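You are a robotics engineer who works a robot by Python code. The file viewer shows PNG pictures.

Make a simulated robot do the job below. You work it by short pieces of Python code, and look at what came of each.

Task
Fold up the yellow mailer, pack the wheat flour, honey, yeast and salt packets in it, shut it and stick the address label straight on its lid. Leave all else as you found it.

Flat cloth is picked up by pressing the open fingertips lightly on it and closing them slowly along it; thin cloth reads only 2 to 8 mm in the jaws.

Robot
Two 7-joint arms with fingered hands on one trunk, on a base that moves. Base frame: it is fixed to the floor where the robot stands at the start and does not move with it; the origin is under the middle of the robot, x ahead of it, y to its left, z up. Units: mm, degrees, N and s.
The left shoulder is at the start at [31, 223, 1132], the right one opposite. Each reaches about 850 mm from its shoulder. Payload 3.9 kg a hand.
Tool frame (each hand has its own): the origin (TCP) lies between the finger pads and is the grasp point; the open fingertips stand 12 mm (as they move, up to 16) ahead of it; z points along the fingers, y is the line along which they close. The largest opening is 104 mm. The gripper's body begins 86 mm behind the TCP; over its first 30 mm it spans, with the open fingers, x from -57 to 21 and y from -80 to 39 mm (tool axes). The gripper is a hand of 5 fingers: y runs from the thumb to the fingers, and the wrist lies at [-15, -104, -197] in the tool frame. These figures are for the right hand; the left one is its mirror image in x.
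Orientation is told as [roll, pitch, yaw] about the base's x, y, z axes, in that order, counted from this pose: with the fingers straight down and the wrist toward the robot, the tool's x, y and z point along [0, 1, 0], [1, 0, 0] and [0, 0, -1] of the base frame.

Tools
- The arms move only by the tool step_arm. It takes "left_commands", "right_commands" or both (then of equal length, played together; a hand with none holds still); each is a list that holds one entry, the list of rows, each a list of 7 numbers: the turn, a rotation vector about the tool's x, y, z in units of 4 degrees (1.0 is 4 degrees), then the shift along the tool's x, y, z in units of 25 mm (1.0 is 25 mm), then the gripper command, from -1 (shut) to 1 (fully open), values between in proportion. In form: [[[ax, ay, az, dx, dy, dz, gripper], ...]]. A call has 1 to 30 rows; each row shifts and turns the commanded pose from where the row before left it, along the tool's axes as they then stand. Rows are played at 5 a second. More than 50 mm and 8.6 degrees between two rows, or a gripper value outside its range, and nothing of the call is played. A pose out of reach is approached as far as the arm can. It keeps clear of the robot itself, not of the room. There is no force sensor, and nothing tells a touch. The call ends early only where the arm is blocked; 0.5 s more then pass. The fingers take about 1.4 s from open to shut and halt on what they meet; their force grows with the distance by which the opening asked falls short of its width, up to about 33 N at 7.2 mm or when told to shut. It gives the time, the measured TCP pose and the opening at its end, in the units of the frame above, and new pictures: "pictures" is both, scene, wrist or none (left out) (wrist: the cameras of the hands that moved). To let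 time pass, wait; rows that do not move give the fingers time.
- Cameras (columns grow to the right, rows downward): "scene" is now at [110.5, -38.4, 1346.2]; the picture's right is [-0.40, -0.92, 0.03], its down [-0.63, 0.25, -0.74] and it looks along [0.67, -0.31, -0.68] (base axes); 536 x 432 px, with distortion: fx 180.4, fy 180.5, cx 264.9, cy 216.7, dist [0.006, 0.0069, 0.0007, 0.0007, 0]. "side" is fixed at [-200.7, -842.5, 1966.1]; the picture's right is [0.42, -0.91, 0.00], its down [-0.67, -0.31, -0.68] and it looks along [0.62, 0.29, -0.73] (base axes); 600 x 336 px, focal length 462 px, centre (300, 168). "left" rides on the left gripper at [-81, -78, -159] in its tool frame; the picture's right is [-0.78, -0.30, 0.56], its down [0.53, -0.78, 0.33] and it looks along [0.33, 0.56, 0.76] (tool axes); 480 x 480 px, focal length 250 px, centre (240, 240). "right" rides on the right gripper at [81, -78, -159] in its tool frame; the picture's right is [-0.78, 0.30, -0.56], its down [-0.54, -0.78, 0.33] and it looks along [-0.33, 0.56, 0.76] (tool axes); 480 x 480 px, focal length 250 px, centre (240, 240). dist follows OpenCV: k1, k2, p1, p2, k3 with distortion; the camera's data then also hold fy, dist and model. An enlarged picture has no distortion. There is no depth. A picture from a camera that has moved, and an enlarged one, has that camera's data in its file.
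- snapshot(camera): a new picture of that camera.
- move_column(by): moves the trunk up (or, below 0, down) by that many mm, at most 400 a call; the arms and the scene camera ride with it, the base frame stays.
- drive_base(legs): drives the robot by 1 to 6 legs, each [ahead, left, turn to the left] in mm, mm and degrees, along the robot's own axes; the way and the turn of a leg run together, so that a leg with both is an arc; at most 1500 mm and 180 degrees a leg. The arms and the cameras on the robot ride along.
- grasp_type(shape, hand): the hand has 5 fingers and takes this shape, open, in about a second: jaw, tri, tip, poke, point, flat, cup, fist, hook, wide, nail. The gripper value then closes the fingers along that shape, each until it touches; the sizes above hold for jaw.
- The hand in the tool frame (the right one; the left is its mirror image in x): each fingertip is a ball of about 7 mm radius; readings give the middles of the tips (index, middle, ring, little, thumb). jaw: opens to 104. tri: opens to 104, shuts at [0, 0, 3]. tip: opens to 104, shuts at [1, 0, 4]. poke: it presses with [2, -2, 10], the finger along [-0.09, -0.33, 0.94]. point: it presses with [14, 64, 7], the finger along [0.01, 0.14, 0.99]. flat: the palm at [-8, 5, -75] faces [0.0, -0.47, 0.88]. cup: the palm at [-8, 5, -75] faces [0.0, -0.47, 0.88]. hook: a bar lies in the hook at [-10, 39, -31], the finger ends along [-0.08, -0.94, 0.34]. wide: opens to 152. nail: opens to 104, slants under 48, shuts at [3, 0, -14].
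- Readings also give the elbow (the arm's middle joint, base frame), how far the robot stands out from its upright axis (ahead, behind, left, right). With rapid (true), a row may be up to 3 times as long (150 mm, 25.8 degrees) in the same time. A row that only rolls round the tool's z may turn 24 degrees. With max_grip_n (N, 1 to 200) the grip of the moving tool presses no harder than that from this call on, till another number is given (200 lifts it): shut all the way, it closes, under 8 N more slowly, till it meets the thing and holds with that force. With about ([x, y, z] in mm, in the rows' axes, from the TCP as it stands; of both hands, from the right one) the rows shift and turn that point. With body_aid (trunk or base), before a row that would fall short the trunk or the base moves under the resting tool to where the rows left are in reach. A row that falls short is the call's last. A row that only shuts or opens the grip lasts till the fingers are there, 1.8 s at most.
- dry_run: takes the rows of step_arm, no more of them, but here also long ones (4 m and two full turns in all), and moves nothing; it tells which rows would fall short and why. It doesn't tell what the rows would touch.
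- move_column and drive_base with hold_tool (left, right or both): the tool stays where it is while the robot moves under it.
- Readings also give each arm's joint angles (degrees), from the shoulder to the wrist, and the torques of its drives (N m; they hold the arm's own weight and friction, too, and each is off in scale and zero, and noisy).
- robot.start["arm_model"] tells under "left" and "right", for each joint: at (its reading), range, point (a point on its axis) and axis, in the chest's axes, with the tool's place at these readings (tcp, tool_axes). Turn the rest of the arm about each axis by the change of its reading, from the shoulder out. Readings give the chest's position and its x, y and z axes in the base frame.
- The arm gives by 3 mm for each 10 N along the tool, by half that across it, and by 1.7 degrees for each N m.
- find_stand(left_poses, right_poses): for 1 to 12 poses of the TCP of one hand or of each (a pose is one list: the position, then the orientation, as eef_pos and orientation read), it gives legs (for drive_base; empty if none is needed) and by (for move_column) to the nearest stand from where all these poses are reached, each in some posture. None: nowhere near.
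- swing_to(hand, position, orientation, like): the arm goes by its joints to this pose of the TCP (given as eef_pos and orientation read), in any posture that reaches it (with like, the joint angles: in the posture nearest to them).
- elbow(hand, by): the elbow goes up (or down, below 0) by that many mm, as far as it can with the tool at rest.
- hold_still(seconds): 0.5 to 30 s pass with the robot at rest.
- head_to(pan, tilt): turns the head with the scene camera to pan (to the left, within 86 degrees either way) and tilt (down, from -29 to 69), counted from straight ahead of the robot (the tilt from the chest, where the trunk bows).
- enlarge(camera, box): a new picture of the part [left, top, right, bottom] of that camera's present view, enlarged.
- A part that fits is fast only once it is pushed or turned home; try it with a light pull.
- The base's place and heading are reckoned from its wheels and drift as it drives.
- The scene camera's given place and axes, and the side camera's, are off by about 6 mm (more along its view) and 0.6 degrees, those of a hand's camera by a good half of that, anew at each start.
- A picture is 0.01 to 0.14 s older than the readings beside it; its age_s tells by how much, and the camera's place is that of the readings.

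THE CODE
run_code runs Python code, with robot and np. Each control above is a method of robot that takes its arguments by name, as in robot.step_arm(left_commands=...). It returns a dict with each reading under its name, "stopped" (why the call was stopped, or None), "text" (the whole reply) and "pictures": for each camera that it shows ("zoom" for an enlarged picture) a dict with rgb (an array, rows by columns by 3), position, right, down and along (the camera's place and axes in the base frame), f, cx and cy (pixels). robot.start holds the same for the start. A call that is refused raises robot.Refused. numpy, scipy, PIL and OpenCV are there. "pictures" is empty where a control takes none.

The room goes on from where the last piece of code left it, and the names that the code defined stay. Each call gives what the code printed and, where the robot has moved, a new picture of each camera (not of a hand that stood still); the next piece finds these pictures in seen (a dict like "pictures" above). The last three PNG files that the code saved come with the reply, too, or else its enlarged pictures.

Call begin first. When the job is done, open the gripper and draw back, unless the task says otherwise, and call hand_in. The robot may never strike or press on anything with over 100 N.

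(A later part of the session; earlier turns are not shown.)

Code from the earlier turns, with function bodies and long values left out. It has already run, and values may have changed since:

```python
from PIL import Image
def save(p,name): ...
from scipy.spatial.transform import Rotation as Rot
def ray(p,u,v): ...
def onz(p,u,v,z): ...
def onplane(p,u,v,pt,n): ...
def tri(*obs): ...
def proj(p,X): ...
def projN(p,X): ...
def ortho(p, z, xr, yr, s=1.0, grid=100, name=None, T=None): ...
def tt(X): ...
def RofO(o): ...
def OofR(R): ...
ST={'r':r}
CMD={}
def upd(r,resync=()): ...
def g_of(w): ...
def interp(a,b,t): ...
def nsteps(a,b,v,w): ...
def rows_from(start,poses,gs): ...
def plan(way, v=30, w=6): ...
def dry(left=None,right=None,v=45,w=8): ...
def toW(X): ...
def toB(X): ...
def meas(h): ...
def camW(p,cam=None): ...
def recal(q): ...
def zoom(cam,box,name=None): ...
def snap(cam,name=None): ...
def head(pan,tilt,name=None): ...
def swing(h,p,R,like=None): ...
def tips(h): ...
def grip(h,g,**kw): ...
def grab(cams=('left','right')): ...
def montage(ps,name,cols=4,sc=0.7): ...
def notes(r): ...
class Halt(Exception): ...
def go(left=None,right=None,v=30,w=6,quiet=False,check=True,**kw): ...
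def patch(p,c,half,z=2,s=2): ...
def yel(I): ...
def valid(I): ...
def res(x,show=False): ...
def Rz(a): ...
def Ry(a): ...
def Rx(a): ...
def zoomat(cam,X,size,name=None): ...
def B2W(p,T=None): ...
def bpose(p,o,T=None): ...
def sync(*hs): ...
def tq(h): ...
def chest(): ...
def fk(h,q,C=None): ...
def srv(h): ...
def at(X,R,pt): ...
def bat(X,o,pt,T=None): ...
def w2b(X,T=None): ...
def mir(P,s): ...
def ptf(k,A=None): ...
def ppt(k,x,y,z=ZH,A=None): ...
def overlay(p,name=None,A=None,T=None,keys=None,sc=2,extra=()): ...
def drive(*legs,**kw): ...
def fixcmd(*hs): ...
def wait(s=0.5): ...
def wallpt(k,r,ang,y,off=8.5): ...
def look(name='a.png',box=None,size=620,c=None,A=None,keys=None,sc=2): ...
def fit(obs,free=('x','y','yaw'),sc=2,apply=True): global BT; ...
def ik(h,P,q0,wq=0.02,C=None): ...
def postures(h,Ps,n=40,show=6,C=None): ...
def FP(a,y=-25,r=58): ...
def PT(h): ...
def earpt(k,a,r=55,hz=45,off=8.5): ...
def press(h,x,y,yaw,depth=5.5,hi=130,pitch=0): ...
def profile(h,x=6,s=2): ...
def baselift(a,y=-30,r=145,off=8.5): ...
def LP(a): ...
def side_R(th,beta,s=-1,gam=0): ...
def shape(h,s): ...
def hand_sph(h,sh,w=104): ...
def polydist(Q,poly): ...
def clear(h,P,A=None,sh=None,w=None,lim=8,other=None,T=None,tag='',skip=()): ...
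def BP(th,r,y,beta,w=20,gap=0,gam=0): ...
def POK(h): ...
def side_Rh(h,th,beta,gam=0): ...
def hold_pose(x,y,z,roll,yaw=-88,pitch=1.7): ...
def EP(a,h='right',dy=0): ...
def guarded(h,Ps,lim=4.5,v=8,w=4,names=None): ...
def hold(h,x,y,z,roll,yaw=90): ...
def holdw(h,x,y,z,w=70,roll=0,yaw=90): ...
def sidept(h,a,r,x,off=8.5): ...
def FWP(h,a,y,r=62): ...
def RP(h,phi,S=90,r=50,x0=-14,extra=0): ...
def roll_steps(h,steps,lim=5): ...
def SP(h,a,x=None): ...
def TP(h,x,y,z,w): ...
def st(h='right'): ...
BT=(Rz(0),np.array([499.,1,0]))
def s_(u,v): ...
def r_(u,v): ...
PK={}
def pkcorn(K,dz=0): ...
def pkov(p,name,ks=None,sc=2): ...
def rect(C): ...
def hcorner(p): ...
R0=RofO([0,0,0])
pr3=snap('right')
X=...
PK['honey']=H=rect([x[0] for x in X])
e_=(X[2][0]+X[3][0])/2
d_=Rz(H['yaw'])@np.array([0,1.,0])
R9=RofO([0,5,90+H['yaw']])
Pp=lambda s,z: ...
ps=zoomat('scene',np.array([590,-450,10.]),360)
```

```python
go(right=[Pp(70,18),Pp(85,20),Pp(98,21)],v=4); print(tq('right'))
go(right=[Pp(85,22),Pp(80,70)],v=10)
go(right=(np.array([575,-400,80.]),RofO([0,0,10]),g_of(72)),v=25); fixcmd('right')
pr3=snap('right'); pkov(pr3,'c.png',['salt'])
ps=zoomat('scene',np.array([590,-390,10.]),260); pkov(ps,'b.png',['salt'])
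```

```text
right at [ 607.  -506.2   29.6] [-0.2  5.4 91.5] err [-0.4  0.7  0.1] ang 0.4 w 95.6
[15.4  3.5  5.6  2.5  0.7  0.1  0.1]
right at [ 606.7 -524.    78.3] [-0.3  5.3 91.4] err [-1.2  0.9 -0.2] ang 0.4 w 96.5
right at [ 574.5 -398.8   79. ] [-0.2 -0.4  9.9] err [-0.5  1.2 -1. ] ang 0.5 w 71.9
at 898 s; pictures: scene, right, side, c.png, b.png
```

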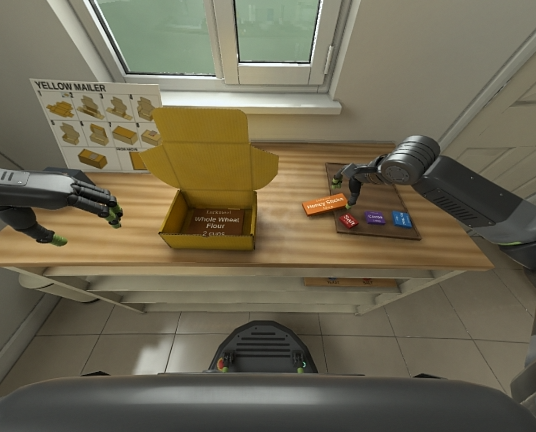

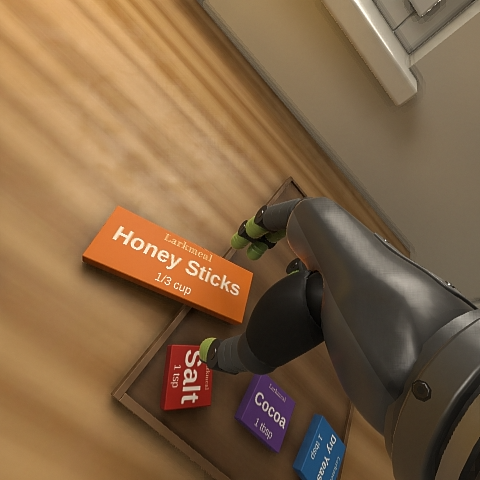

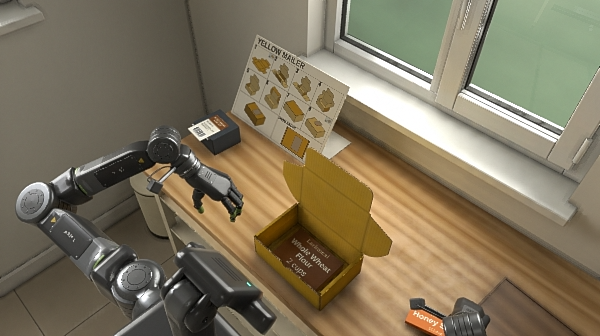

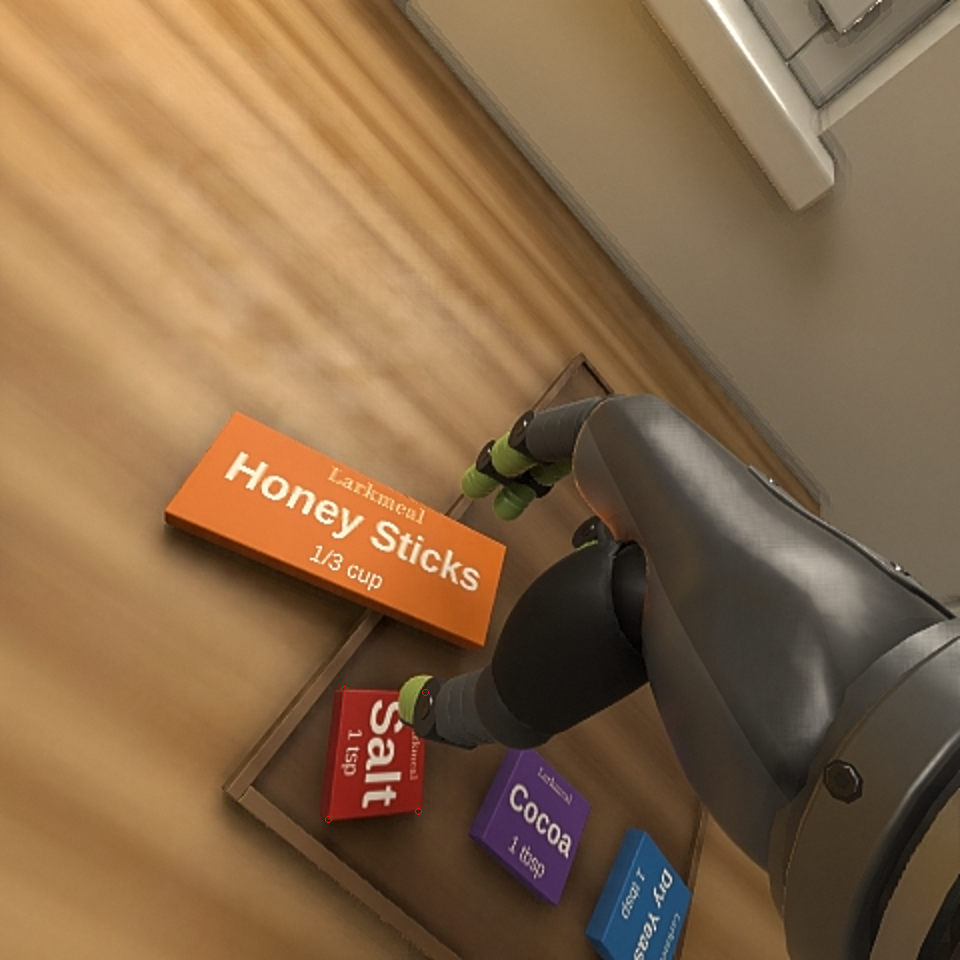

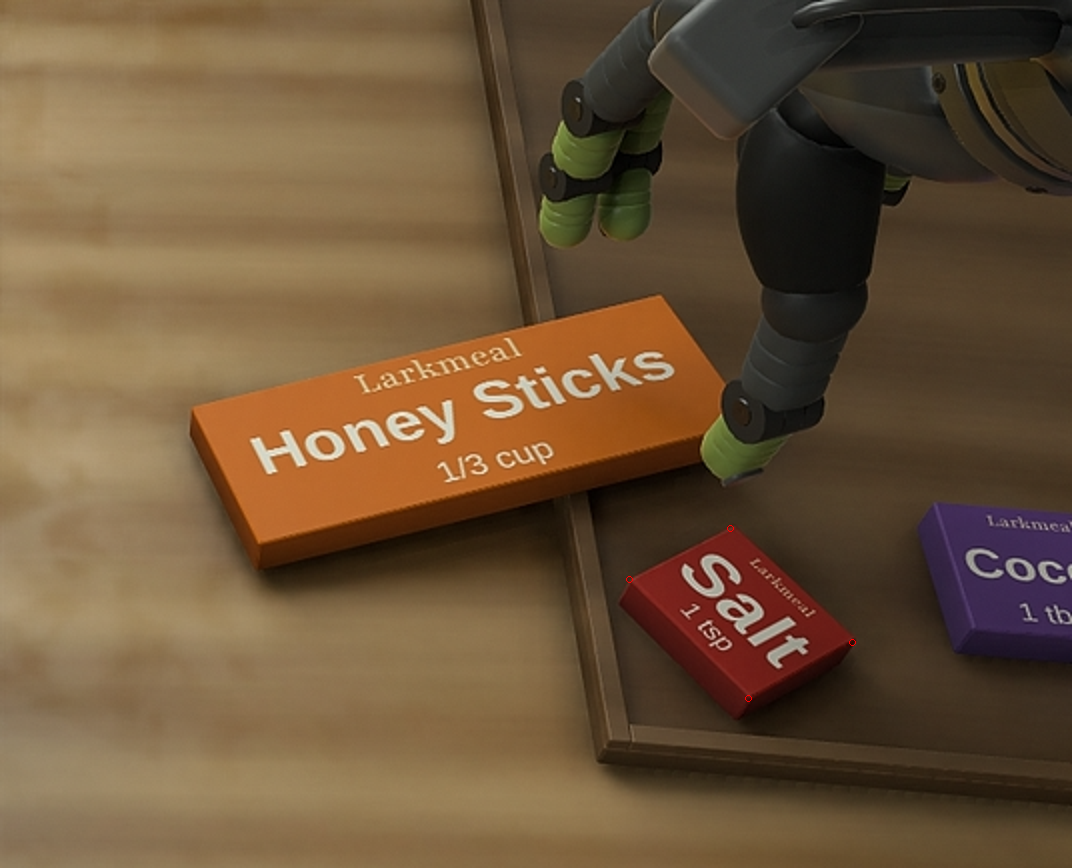

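```python
X=[tri((ps,*r_(*a)),(pr3,*r_(*b))) for a,b in [((261,545),(165,512)),((193,410),(236,412)),((661,295),(506,546))]]
print(X); C=[x[0] for x in X]
ey=C[1]-C[2]; ex=C[1]-C[0]; print(np.linalg.norm(ey),np.linalg.norm(ex))
ey/=np.linalg.norm(ey); ex-=ey*(ex@ey); ex/=np.linalg.norm(ex); ez=np.cross(ex,ey); RH=np.c_[ex,ey,ez]
cH=(C[0]+C[2])/2; print(cH,Rot.from_matrix(RH).as_euler('xyz',degrees=True))
print('rim',tri((ps,*r_(599,750)),(pr3,*r_(222,789))),tri((ps,*r_(261,569)),(pr3,*r_(165,526))))
RG=RH@RofO([0,0,0])
Pg=at(cH+RH@np.array([0,5,-6.5]),RG,[0,0,3.5])
for pt in [(8.5,40,4),(-8.5,40,4),(0,-41,3),(-8.5,33,4)]:
    x=Pg[0]+RG@pt; print(x,'to rim',x[1]-(-381.2+(x[0]-484)*(-419.8+381.2)/(842-484)))
```

```text
[(array([ 547.9, -299. ,   13.7]), [0.1, 0.1]), (array([ 601.8, -286.8,   11.2]), [0.3, 0.3]), (array([ 634.7, -430.6,   27.8]), [0.3, 0.3])]
148.51179340095473 55.354925437414266
[ 591.3 -364.8   20.7] [-6.4  2.5 12.6]
rim (array([ 484.1, -382.8,    5.7]), [0.3, 0.3]) (array([ 546.5, -301.2,    3.7]), [0.4, 0.4])
[ 627.2 -343.9   10.5] to rim 52.78067049079323
[ 630.9 -360.3   12.4] to rim 36.71828236869521
[ 550.1 -369.6   16. ] to rim 18.702082762740872
[ 624.1 -361.8   12.7] to rim 34.456858594596554
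at 898 s; pictures: none, as the robot has not moved
```

```python
go(right=(Pg[0]+[0,0,35],RG,g_of(70)),v=15); fixcmd('right')
go(right=(Pg[0]+[0,0,0.5],RG),v=5); print(tq('right'))
grip('right',-1,max_grip_n=10); wait(1); print(ST['r']['right_width'],ST['r']['right_fingertips'],meas('right')[0])
p0=zoom('right',[90,170,330,410])
go(right=(Pg[0]+[0,0,14],RG),v=4); 
go(right=(Pg[0]+[-15,60,14],RofO([0,0,0])),v=8,w=3); 
go(right=[(Pg[0]+[-15,60,30],R0),(Pg[0]+[-15,60,12],R0),(Pg[0]+[-60,70,16],R0)],v=14); print(ST['r']['right_width'],ST['r']['right_fingertips'])
p1=zoom('right',[90,170,330,410]); 
Image.fromarray(np.hstack([p0['rgb'],p1['rgb']])).save('c.png')
ps=zoomat('scene',meas('right')[0],220); pkov(ps,'b.png',['salt'])
```

```text
right at [ 590.2 -361.    51.3] [-6.9  2.6 12.4] err [ 0.  -0.7 -0.9] ang 0.5 w 70.3
right at [ 589.2 -361.6   18.9] [-6.8  2.6 12.4] err [-0.9 -1.2  1.2] ang 0.4 w 70.3
[13.8  3.4  6.9  2.2 -0.5  0.4 -0. ]
right w 53.7 [[8.5, 31.9, 4.1], [-8.7, 32.6, 3.9], [-24.5, -7.4, -56.1], [-35.9, -8.1, -61.2], [-0.2, -37.2, 3.1]] 
50.0 [[8.5, 31.9, 4.1], [-9.0, 32.6, 3.8], [-25.2, -5.4, -63.4], [-36.1, -7.3, -68.9], [-0.3, -35.1, 2.2]] [ 589.2 -361.6   19. ]
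right at [ 590.5 -361.4   32.2] [-6.7  2.5 12.5] err [ 0.4 -1.1  1. ] ang 0.3 w 50.0
right at [ 576.  -299.4   31.8] [-0.4  0.  -0.1] err [0.9 0.9 0.6] ang 0.4 w 50.0
right at [ 528.7 -290.6   34.4] [-0.5  0.  -0.1] err [-1.4 -0.2  1.2] ang 0.5 w 49.7
49.7 [[8.5, 31.9, 4.1], [-9.0, 32.6, 3.8], [-24.6, -4.4, -65.2], [-36.8, -5.1, -70.9], [0.5, -34.7, 3.1]]
at 909 s; pictures: scene, right, side, c.png, b.png
```

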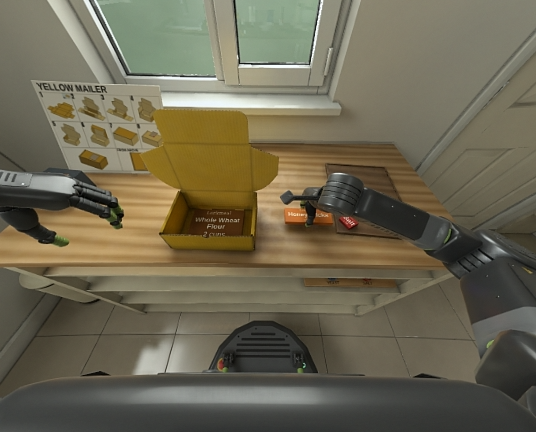

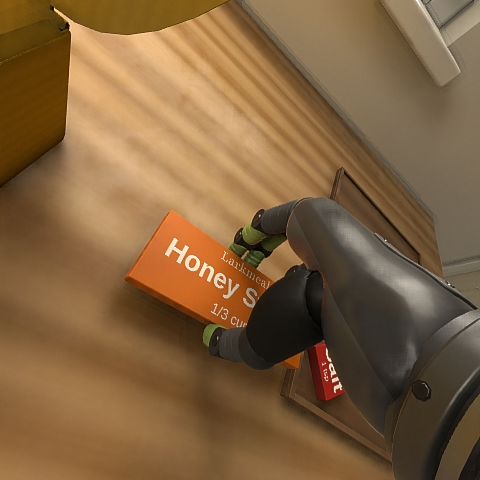

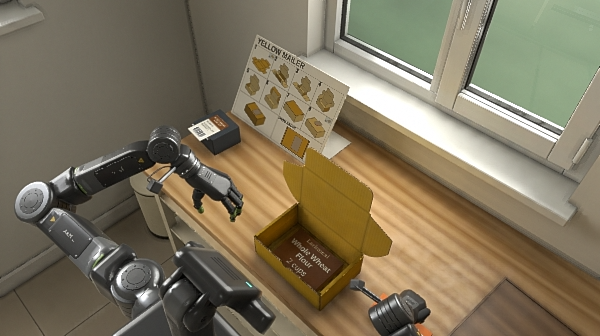

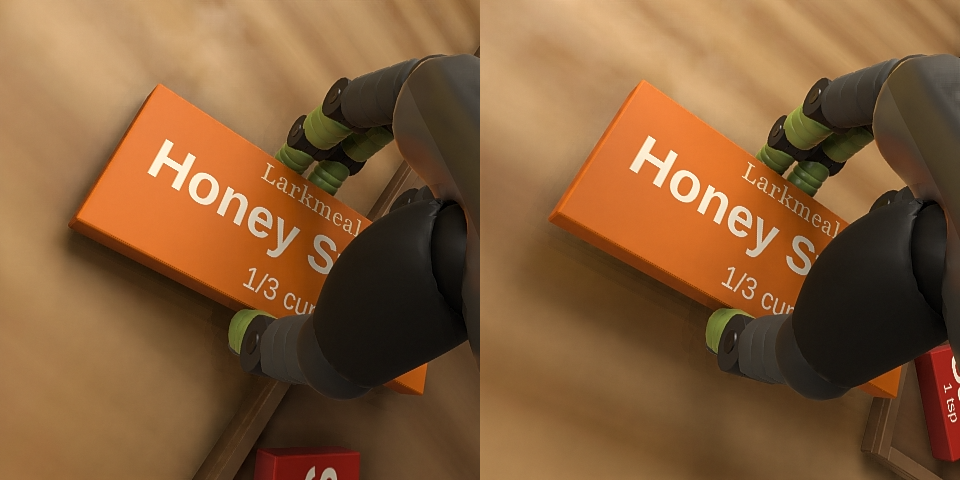

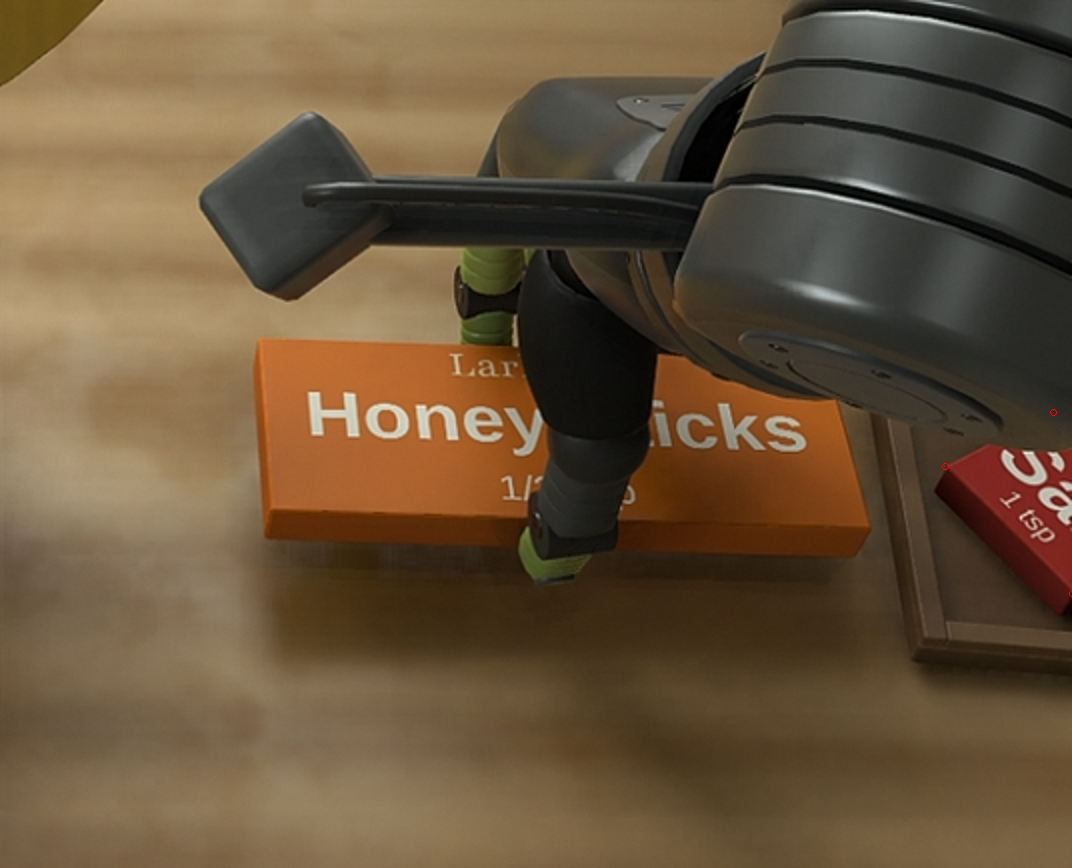

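```python
m=meas('right')
for a,b in [((273,509),(72,215)),((261,339),(161,80))]:
    X,e=tri((ps,*r_(*a)),(p1,*b)); print(X,e,m[1].T@(X-m[0]))
q=np.array([520,-290,22.])
go(right=[(q,R0),(q+[30,10,14],R0),(q+[-40,20,16],R0),(q+[20,10,0],R0),(q+[-10,20,14],R0),(q+[-50,20,14],R0),(q+[0,0,4],R0)],v=14); print(ST['r']['right_width'],ST['r']['right_fingertips'])
p2=zoom('right',[90,170,330,410]); 
Image.fromarray(np.hstack([p1['rgb'],p2['rgb']])).save('c.png')
print(ST['r']['right_joint angles'])
dry(right=[(np.array([495,-250,120.]),R0),bat([-5,-100,120],[0,0,0],[0,0,0]),bat([22,5,120],[0,0,0],[0,0,0]),bat([22,5,36],[0,0,0],[0,0,0])])
```

```text
[ 502.6 -218.9   38.5] [0.1, 0.1] [ 71.6 -26.3  -4.8]
[ 559.6 -220.    36. ] [0.0, 0.0] [70.6 30.8 -2.2]
right at [ 520.2 -288.5   25. ] [-0.4  0.   0.1] err [ 0.2  1.5 -1. ] ang 0.4 w 49.6
49.6 [[8.5, 31.9, 4.1], [-9.0, 32.6, 3.8], [-24.6, -4.4, -65.2], [-36.8, -5.1, -70.9], [-0.7, -35.7, 3.6]]
[61.9, 42.2, -65.3, 124.4, 35.7, -92.6, 68.9]
every row is in reach
right fingertips at the last pose, as now bent (base frame): [[492.0, -597.0, 881.0], [485.0, -614.0, 881.0], [446.0, -616.0, 951.0], [441.0, -627.0, 956.0], [426.0, -582.0, 881.0]]
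at 915 s; pictures: scene, right, side, c.png
```

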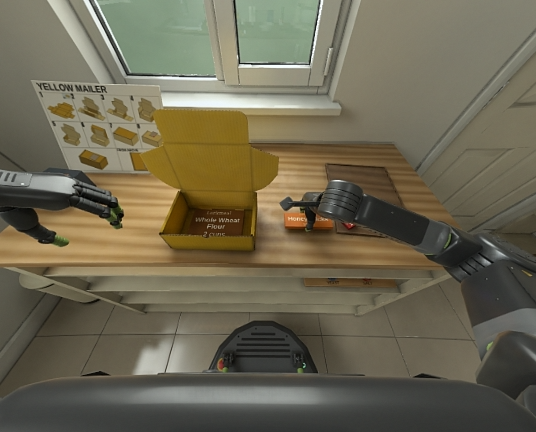

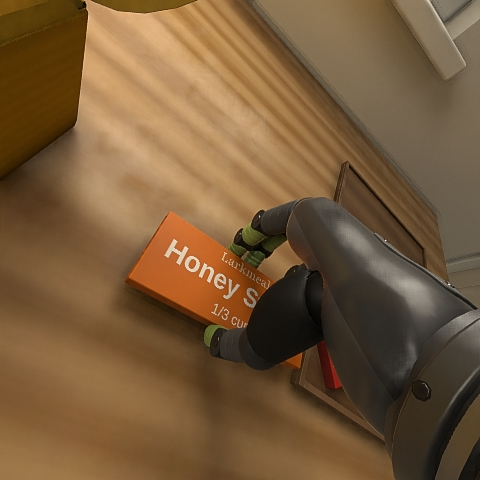

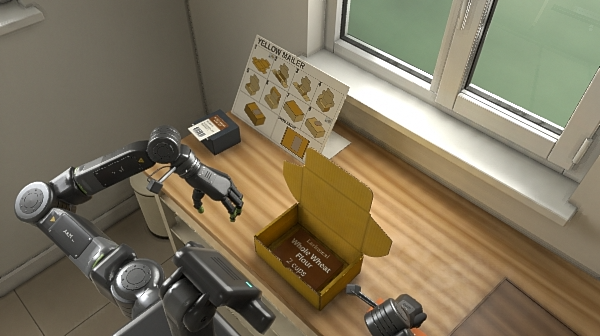

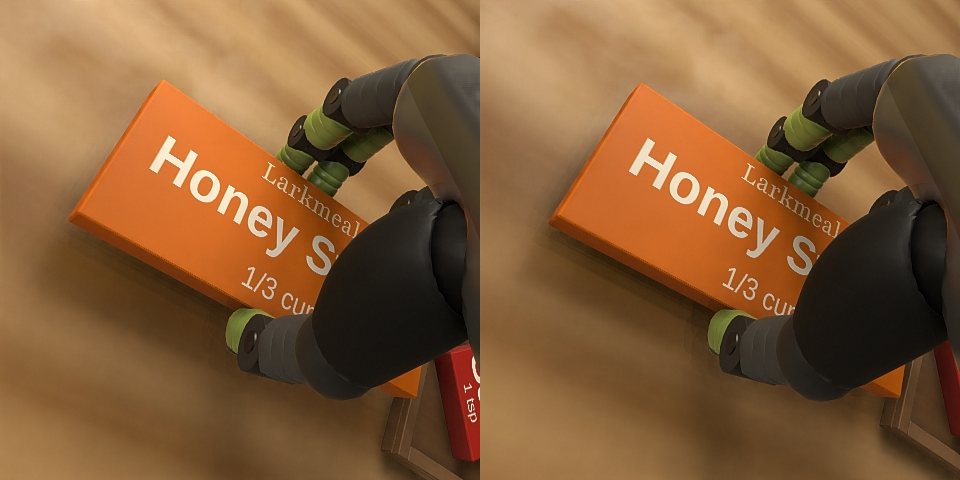

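```python
go(left=(np.array([310,250,200.]),CMD['left'][1]),quiet=True)
pb=look('a.png',size=520,c=np.array([520,0,110.]))
go(right=[(np.array([497,-240,40.]),R0),(np.array([497,-235,108.]),R0),bat([-3,-100,108],[0,0,0],[0,0,0]),bat([10,0,106],[0,0,0],[0,0,0]),bat([18,3,60],[0,0,0],[0,0,0])],v=12); fixcmd('right')
overlay(snap('right'),'c.png',keys=['base','F','B'])
```

```text
right at [519.5   3.5  58.6] [-0.3  0.1 -0.9] err [-0.9 -0.9 -1.4] ang 0.3 w 49.7
at 926 s; pictures: scene, right, left, side, a.png, c.png
```

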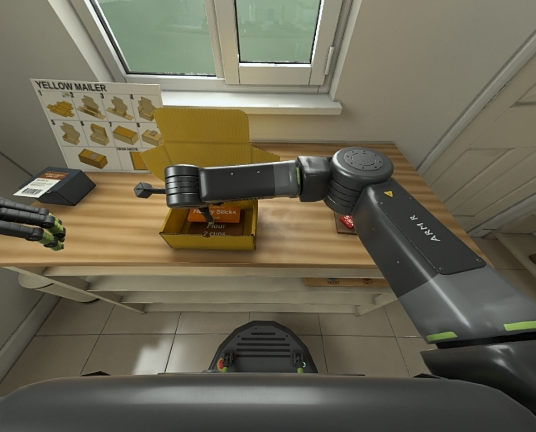

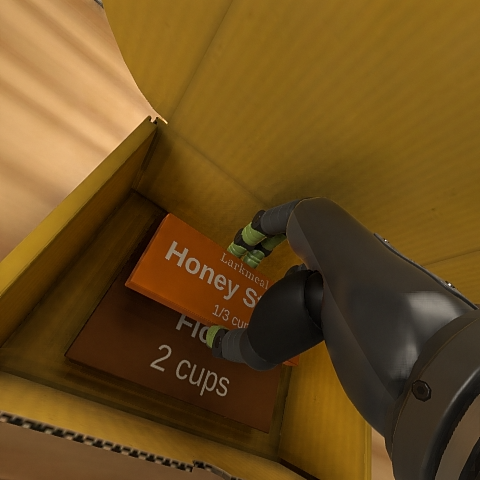

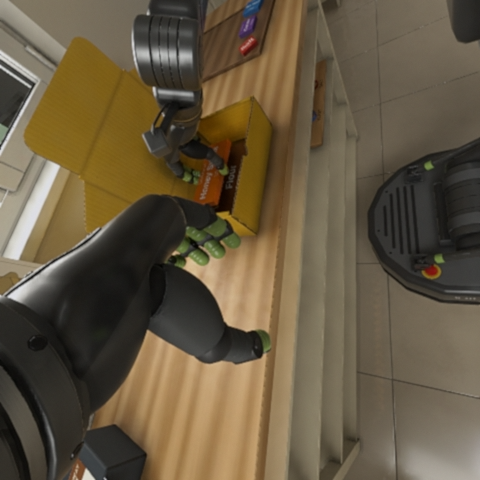

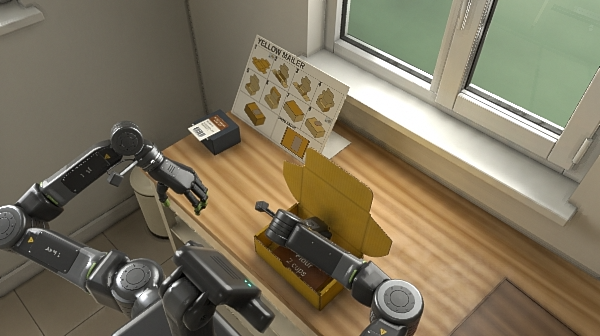

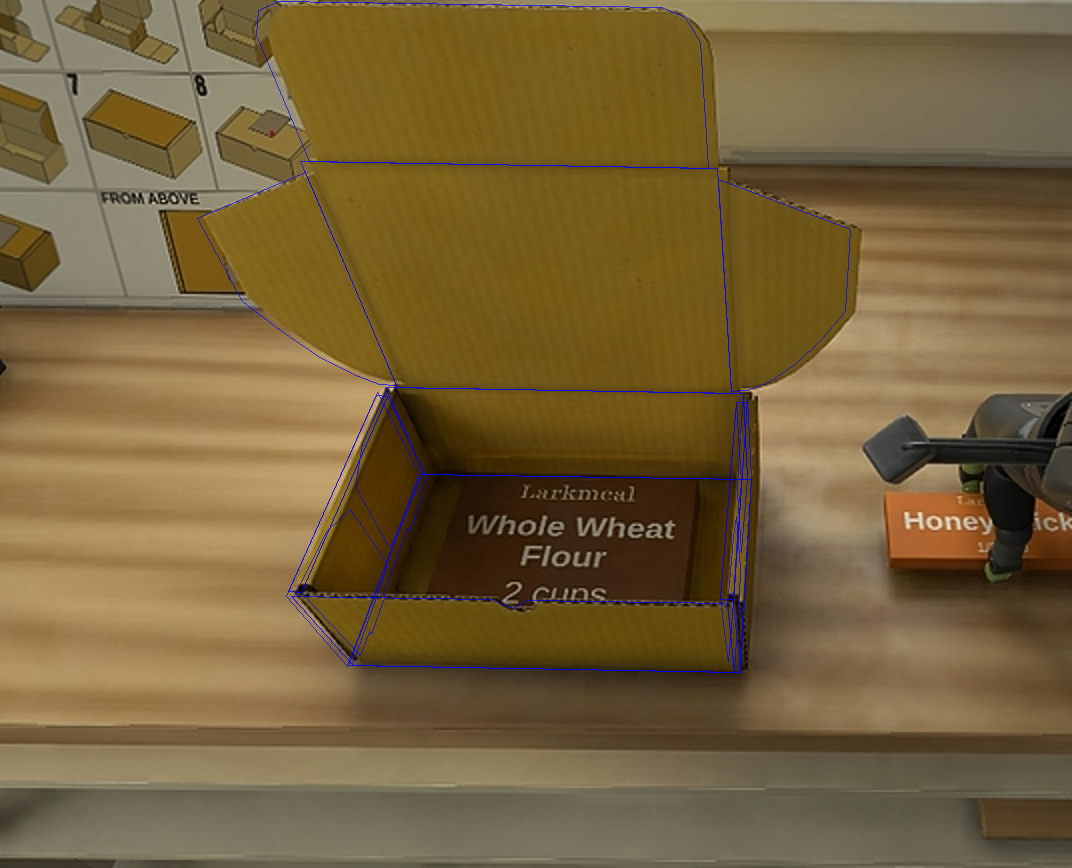

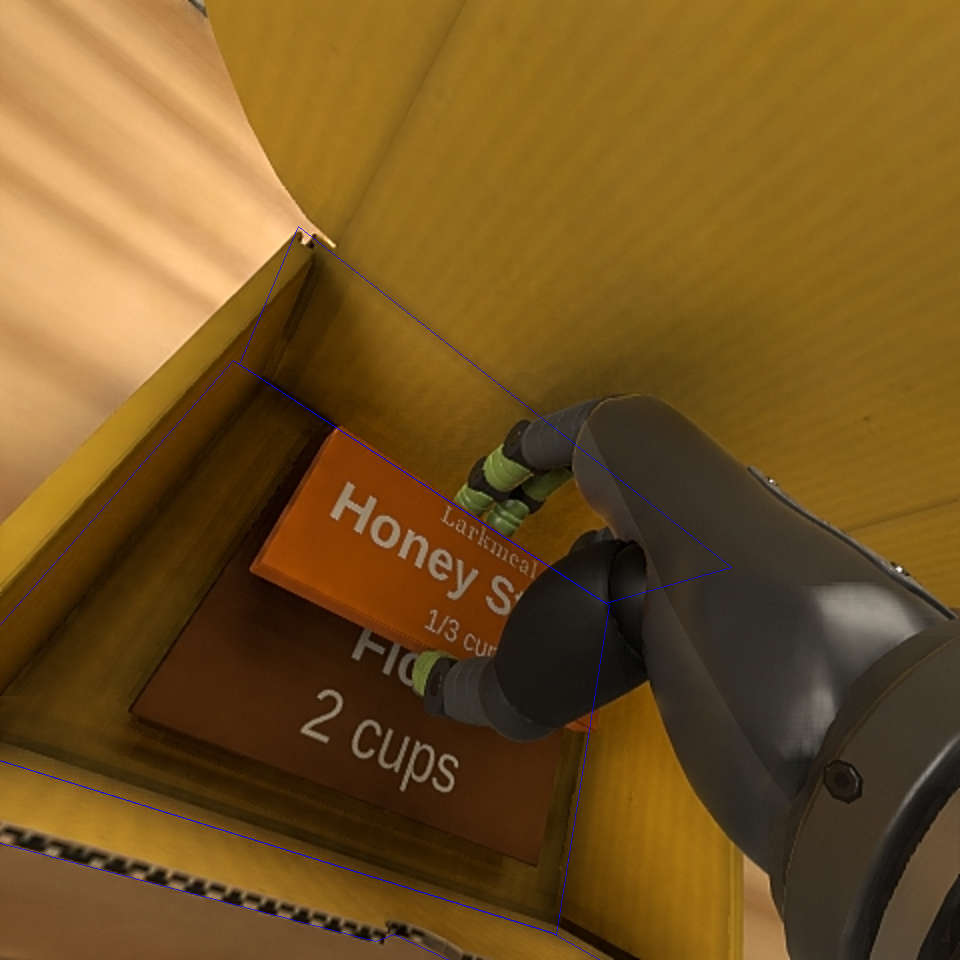

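```python
BT=(BT[0],BT[1]+[0,-4,0])
def lower(h,f,zs,lim=2.3,v=3):
    for z in zs:
        go(**{h:f(z)},v=v,quiet=True); e=meas(h)[0]-CMD[h][0]; print(z,e,tq(h),ST['r'][h+'_width'])
        if e[2]>lim: return z
    return z
f=lambda z: bat([16,3,z],[0,0,0],[0,0,0])
go(right=f(44),v=8,quiet=True)
z=lower('right',f,[40,38,36.5,35,33.5])
go(right=f(z+2.5),v=3,quiet=True)
grip('right',g_of(61)); wait(0.5)
go(right=[f(52),bat([5,3,70],[0,0,0],[0,0,0]),bat([-5,0,115],[0,0,0],[0,0,0])],v=12)
overlay(snap('right'),'c.png',keys=['base','F','B'])
go(right=[bat([-20,-150,125],[0,0,0],[0,0,0]),(np.array([500,-440,90.]),RofO([0,0,0]))],v=30)
shape('right','nail')
pb=look('a.png',size=420,c=np.array([500,0,70.]),keys=['base','F','B'])
```

```text
40 [ 0.5 -0.2  0. ] [15.  -0.5  6.6  0.2 -0.9 -0.1  0. ] 50.2
38 [-0.   0.3  0.9] [14.9 -0.6  6.7  0.  -0.9  0.   0.1] 50.3
36.5 [ 1.  -0.1  1.4] [14.2 -0.2  6.1  0.3 -0.7 -0.   0.1] 50.3
35 [ 0.8 -0.   2.7] [13.4 -0.5  5.5  0.8 -0.3 -0.2  0.1] 50.4
right w 62.1 [[8.1, 38.4, 3.5], [-9.2, 35.7, 4.0], [-24.8, -5.3, -64.8], [-37.1, -5.9, -69.6], [0.0, -40.0, 2.2]] 
right at [496.4  -2.2 114.9] [-0.2  0.  -0.9] err [-0.9  0.  -0.1] ang 0.2 w 61.4
right at [ 500.6 -438.9   92.9] [-0.2  0.   0.2] err [0.6 1.1 2.9] ang 0.3 w 61.4
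right nail [[1.8, 58.4, 2.9], [-8.5, -4.4, -46.8], [-25.3, -6.8, -54.0], [-35.4, -8.6, -61.1], [-0.3, -59.3, 2.7]]
at 940 s; pictures: scene, right, side, c.png, a.png
```

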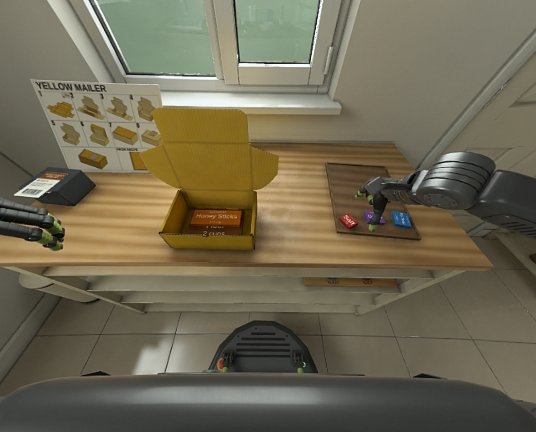

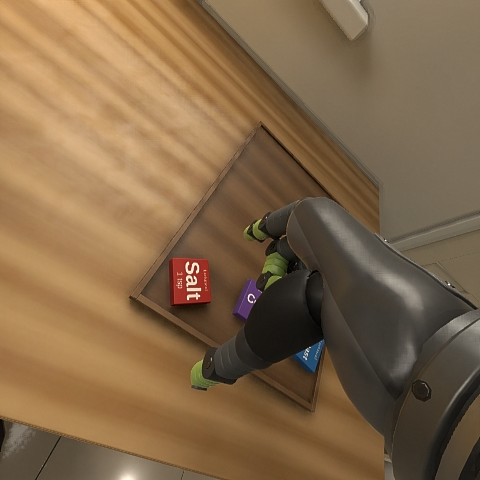

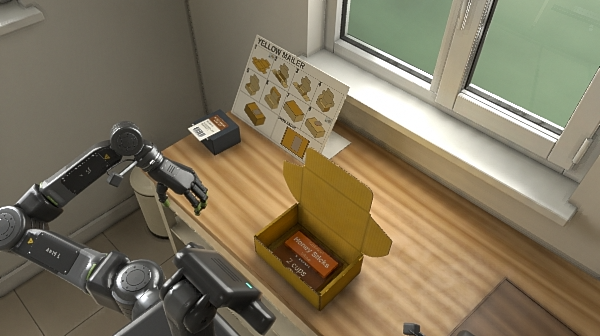

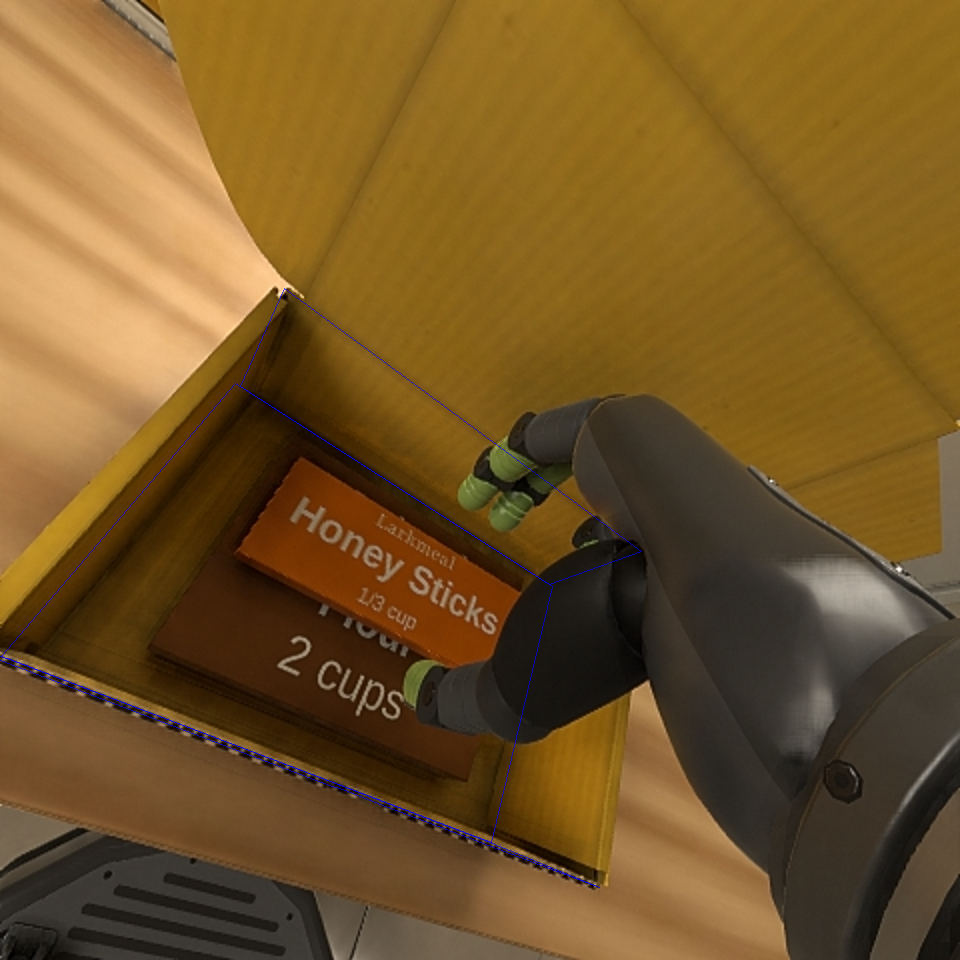

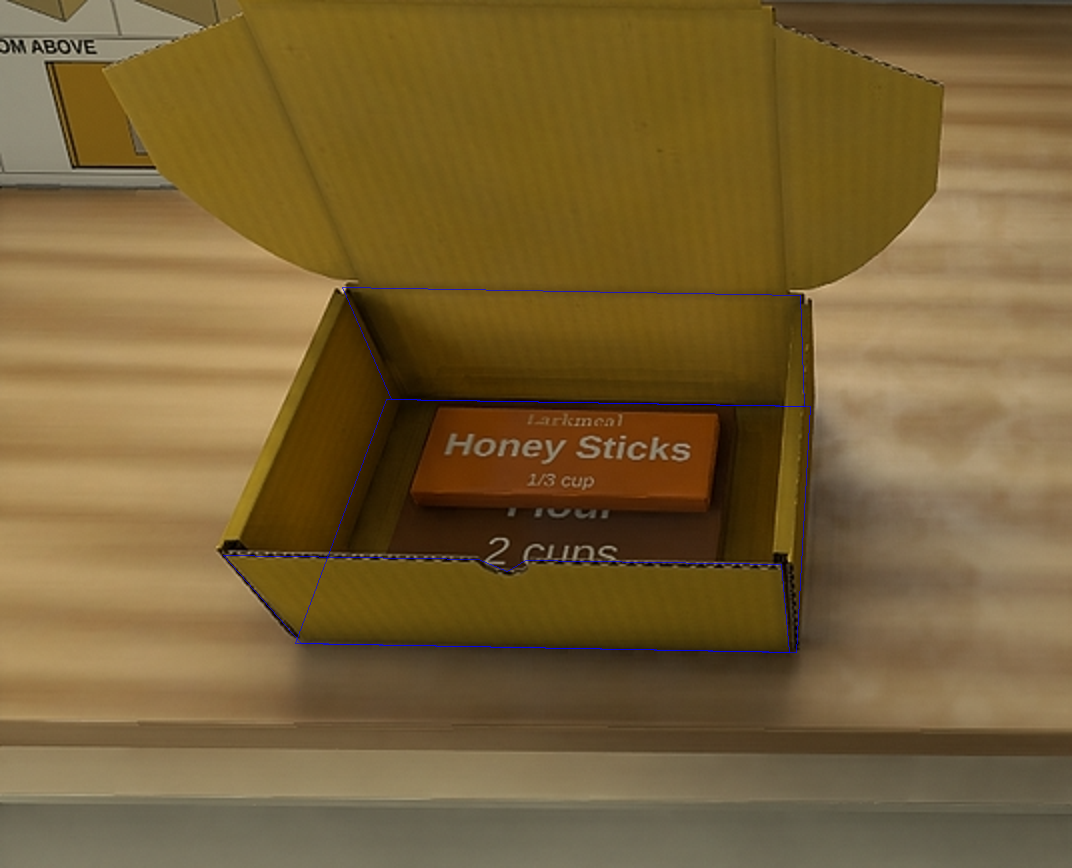

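```python
ims=[]
for w in (56,48,44,38,30):
    grip('right',g_of(w)); wait(0.5); f_=ST['r']['right_fingertips']; print(w,ST['r']['right_width'],f_[0],f_[4])
    ims.append(zoomat('left',meas('right')[0]+[0,0,15],130)['rgb'])
Image.fromarray(np.hstack(ims[:4])).save('c.png')
grip('right',g_of(56))
```

```text
right w 57.1 [[1.0, 25.5, -6.0], [-9.1, -3.8, -51.2], [-25.1, -7.1, -58.7], [-36.2, -8.7, -64.9], [1.4, -27.3, -8.7]] 
56 55.6 [0.2, 35.4, -7.9] [-0.6, -35.5, -9.3]
right w 41.1 [[0.7, 27.6, -12.9], [-8.7, -4.4, -49.2], [-24.8, -7.6, -56.8], [-36.1, -8.5, -62.7], [0.6, -28.8, -14.5]] 
48 48.3 [0.8, 30.5, -13.8] [1.1, -31.2, -14.2]
right w 44.6 [[1.2, 28.8, -14.0], [-9.1, -3.9, -47.3], [-24.7, -7.7, -55.0], [-36.5, -8.4, -62.1], [1.2, -30.2, -15.4]] 
44 44.8 [1.2, 28.8, -14.0] [1.2, -30.2, -15.4]
right w 37.0 [[2.1, 25.0, -14.7], [-9.1, -3.9, -47.3], [-24.7, -7.7, -55.0], [-37.3, -7.6, -61.3], [2.2, -27.3, -15.1]] 
38 37.5 [1.8, 26.4, -13.8] [0.4, -26.7, -15.0]
right w 30.3 [[1.4, 22.8, -14.4], [-9.1, -3.9, -47.3], [-24.7, -7.7, -55.0], [-35.3, -8.2, -61.5], [1.7, -23.3, -14.5]] 
30 30.6 [1.4, 22.8, -14.4] [1.7, -23.3, -14.5]
right w 55.3 [[0.1, 35.2, -7.7], [-9.1, -3.9, -47.3], [-24.7, -7.7, -55.0], [-36.5, -8.0, -62.4], [0.1, -35.8, -9.0]]
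at 951 s; pictures: scene, right, side, c.png
```

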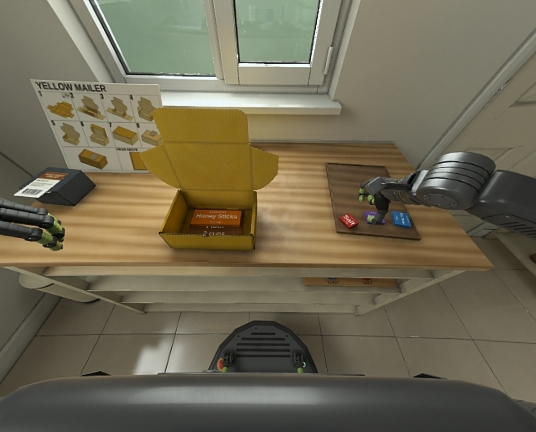

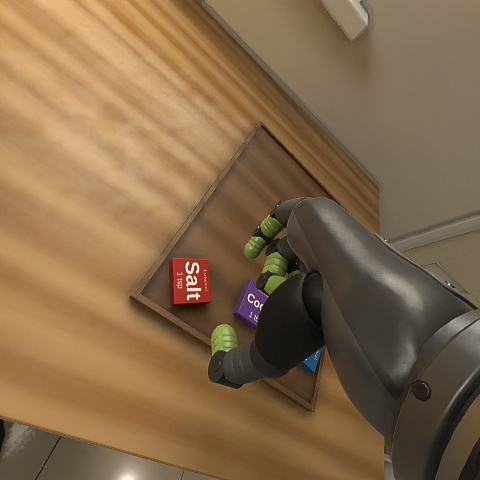

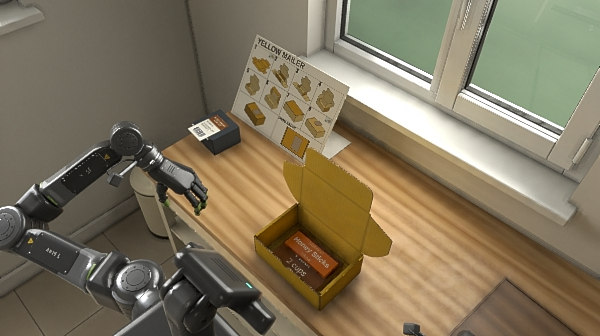

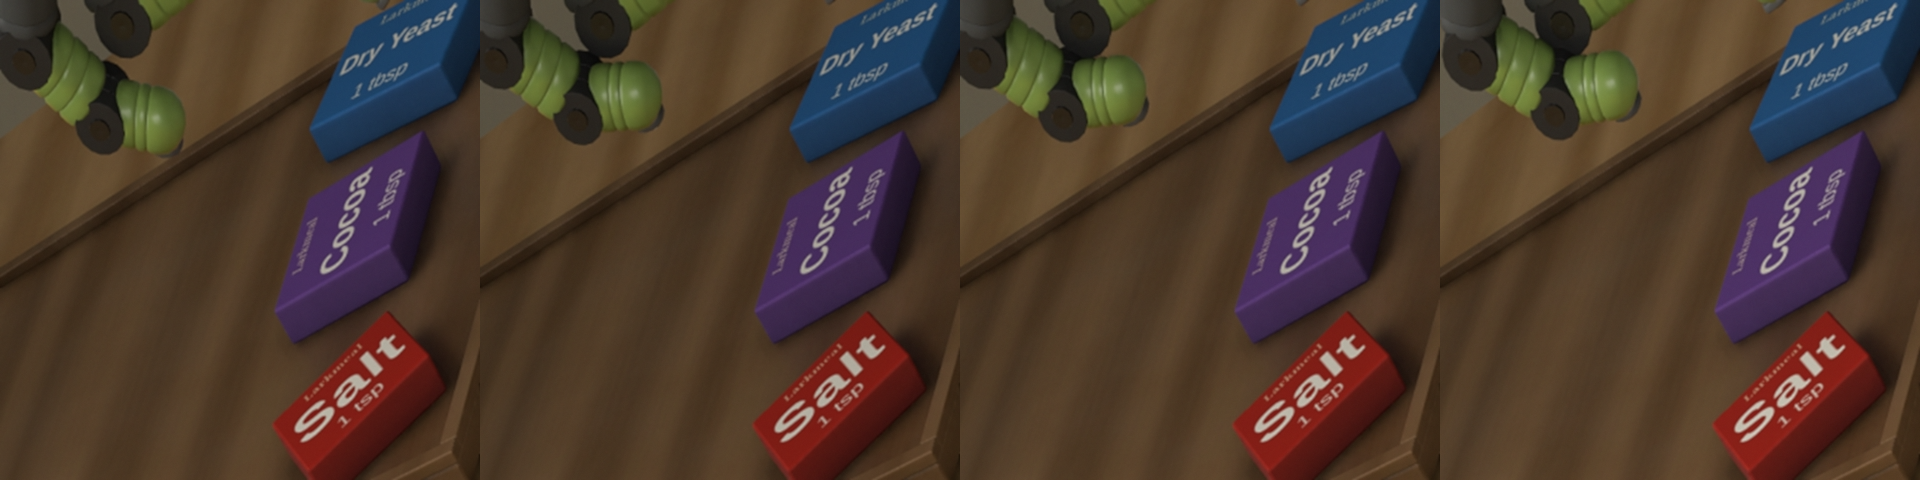

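```python
shape('right','tri'); wait(0.5)
Y=PK['yeast']
go(right=(np.array([505,-640,75.]),RofO([0,0,-15.5]),g_of(68)),v=30); fixcmd('right')
pr3=zoomat('right',np.array([525,-560,15.]),260); pkov(pr3,'c.png',['yeast','cocoa'])
ps=zoomat('scene',np.array([525,-530,10.]),280); pkov(ps,'b.png',['yeast','cocoa','salt'])
```

```text
right tri [[7.8, 58.9, 2.0], [-9.2, 58.9, 4.2], [-24.7, -7.7, -55.0], [-36.5, -8.0, -62.4], [-0.2, -58.9, 1.8]]
right at [ 504.2 -640.7   76.5] [  0.   -0.2 -15.1] err [-0.8 -0.7  1.5] ang 0.4 w 77.2
at 955 s; pictures: scene, right, side, c.png, b.png
```

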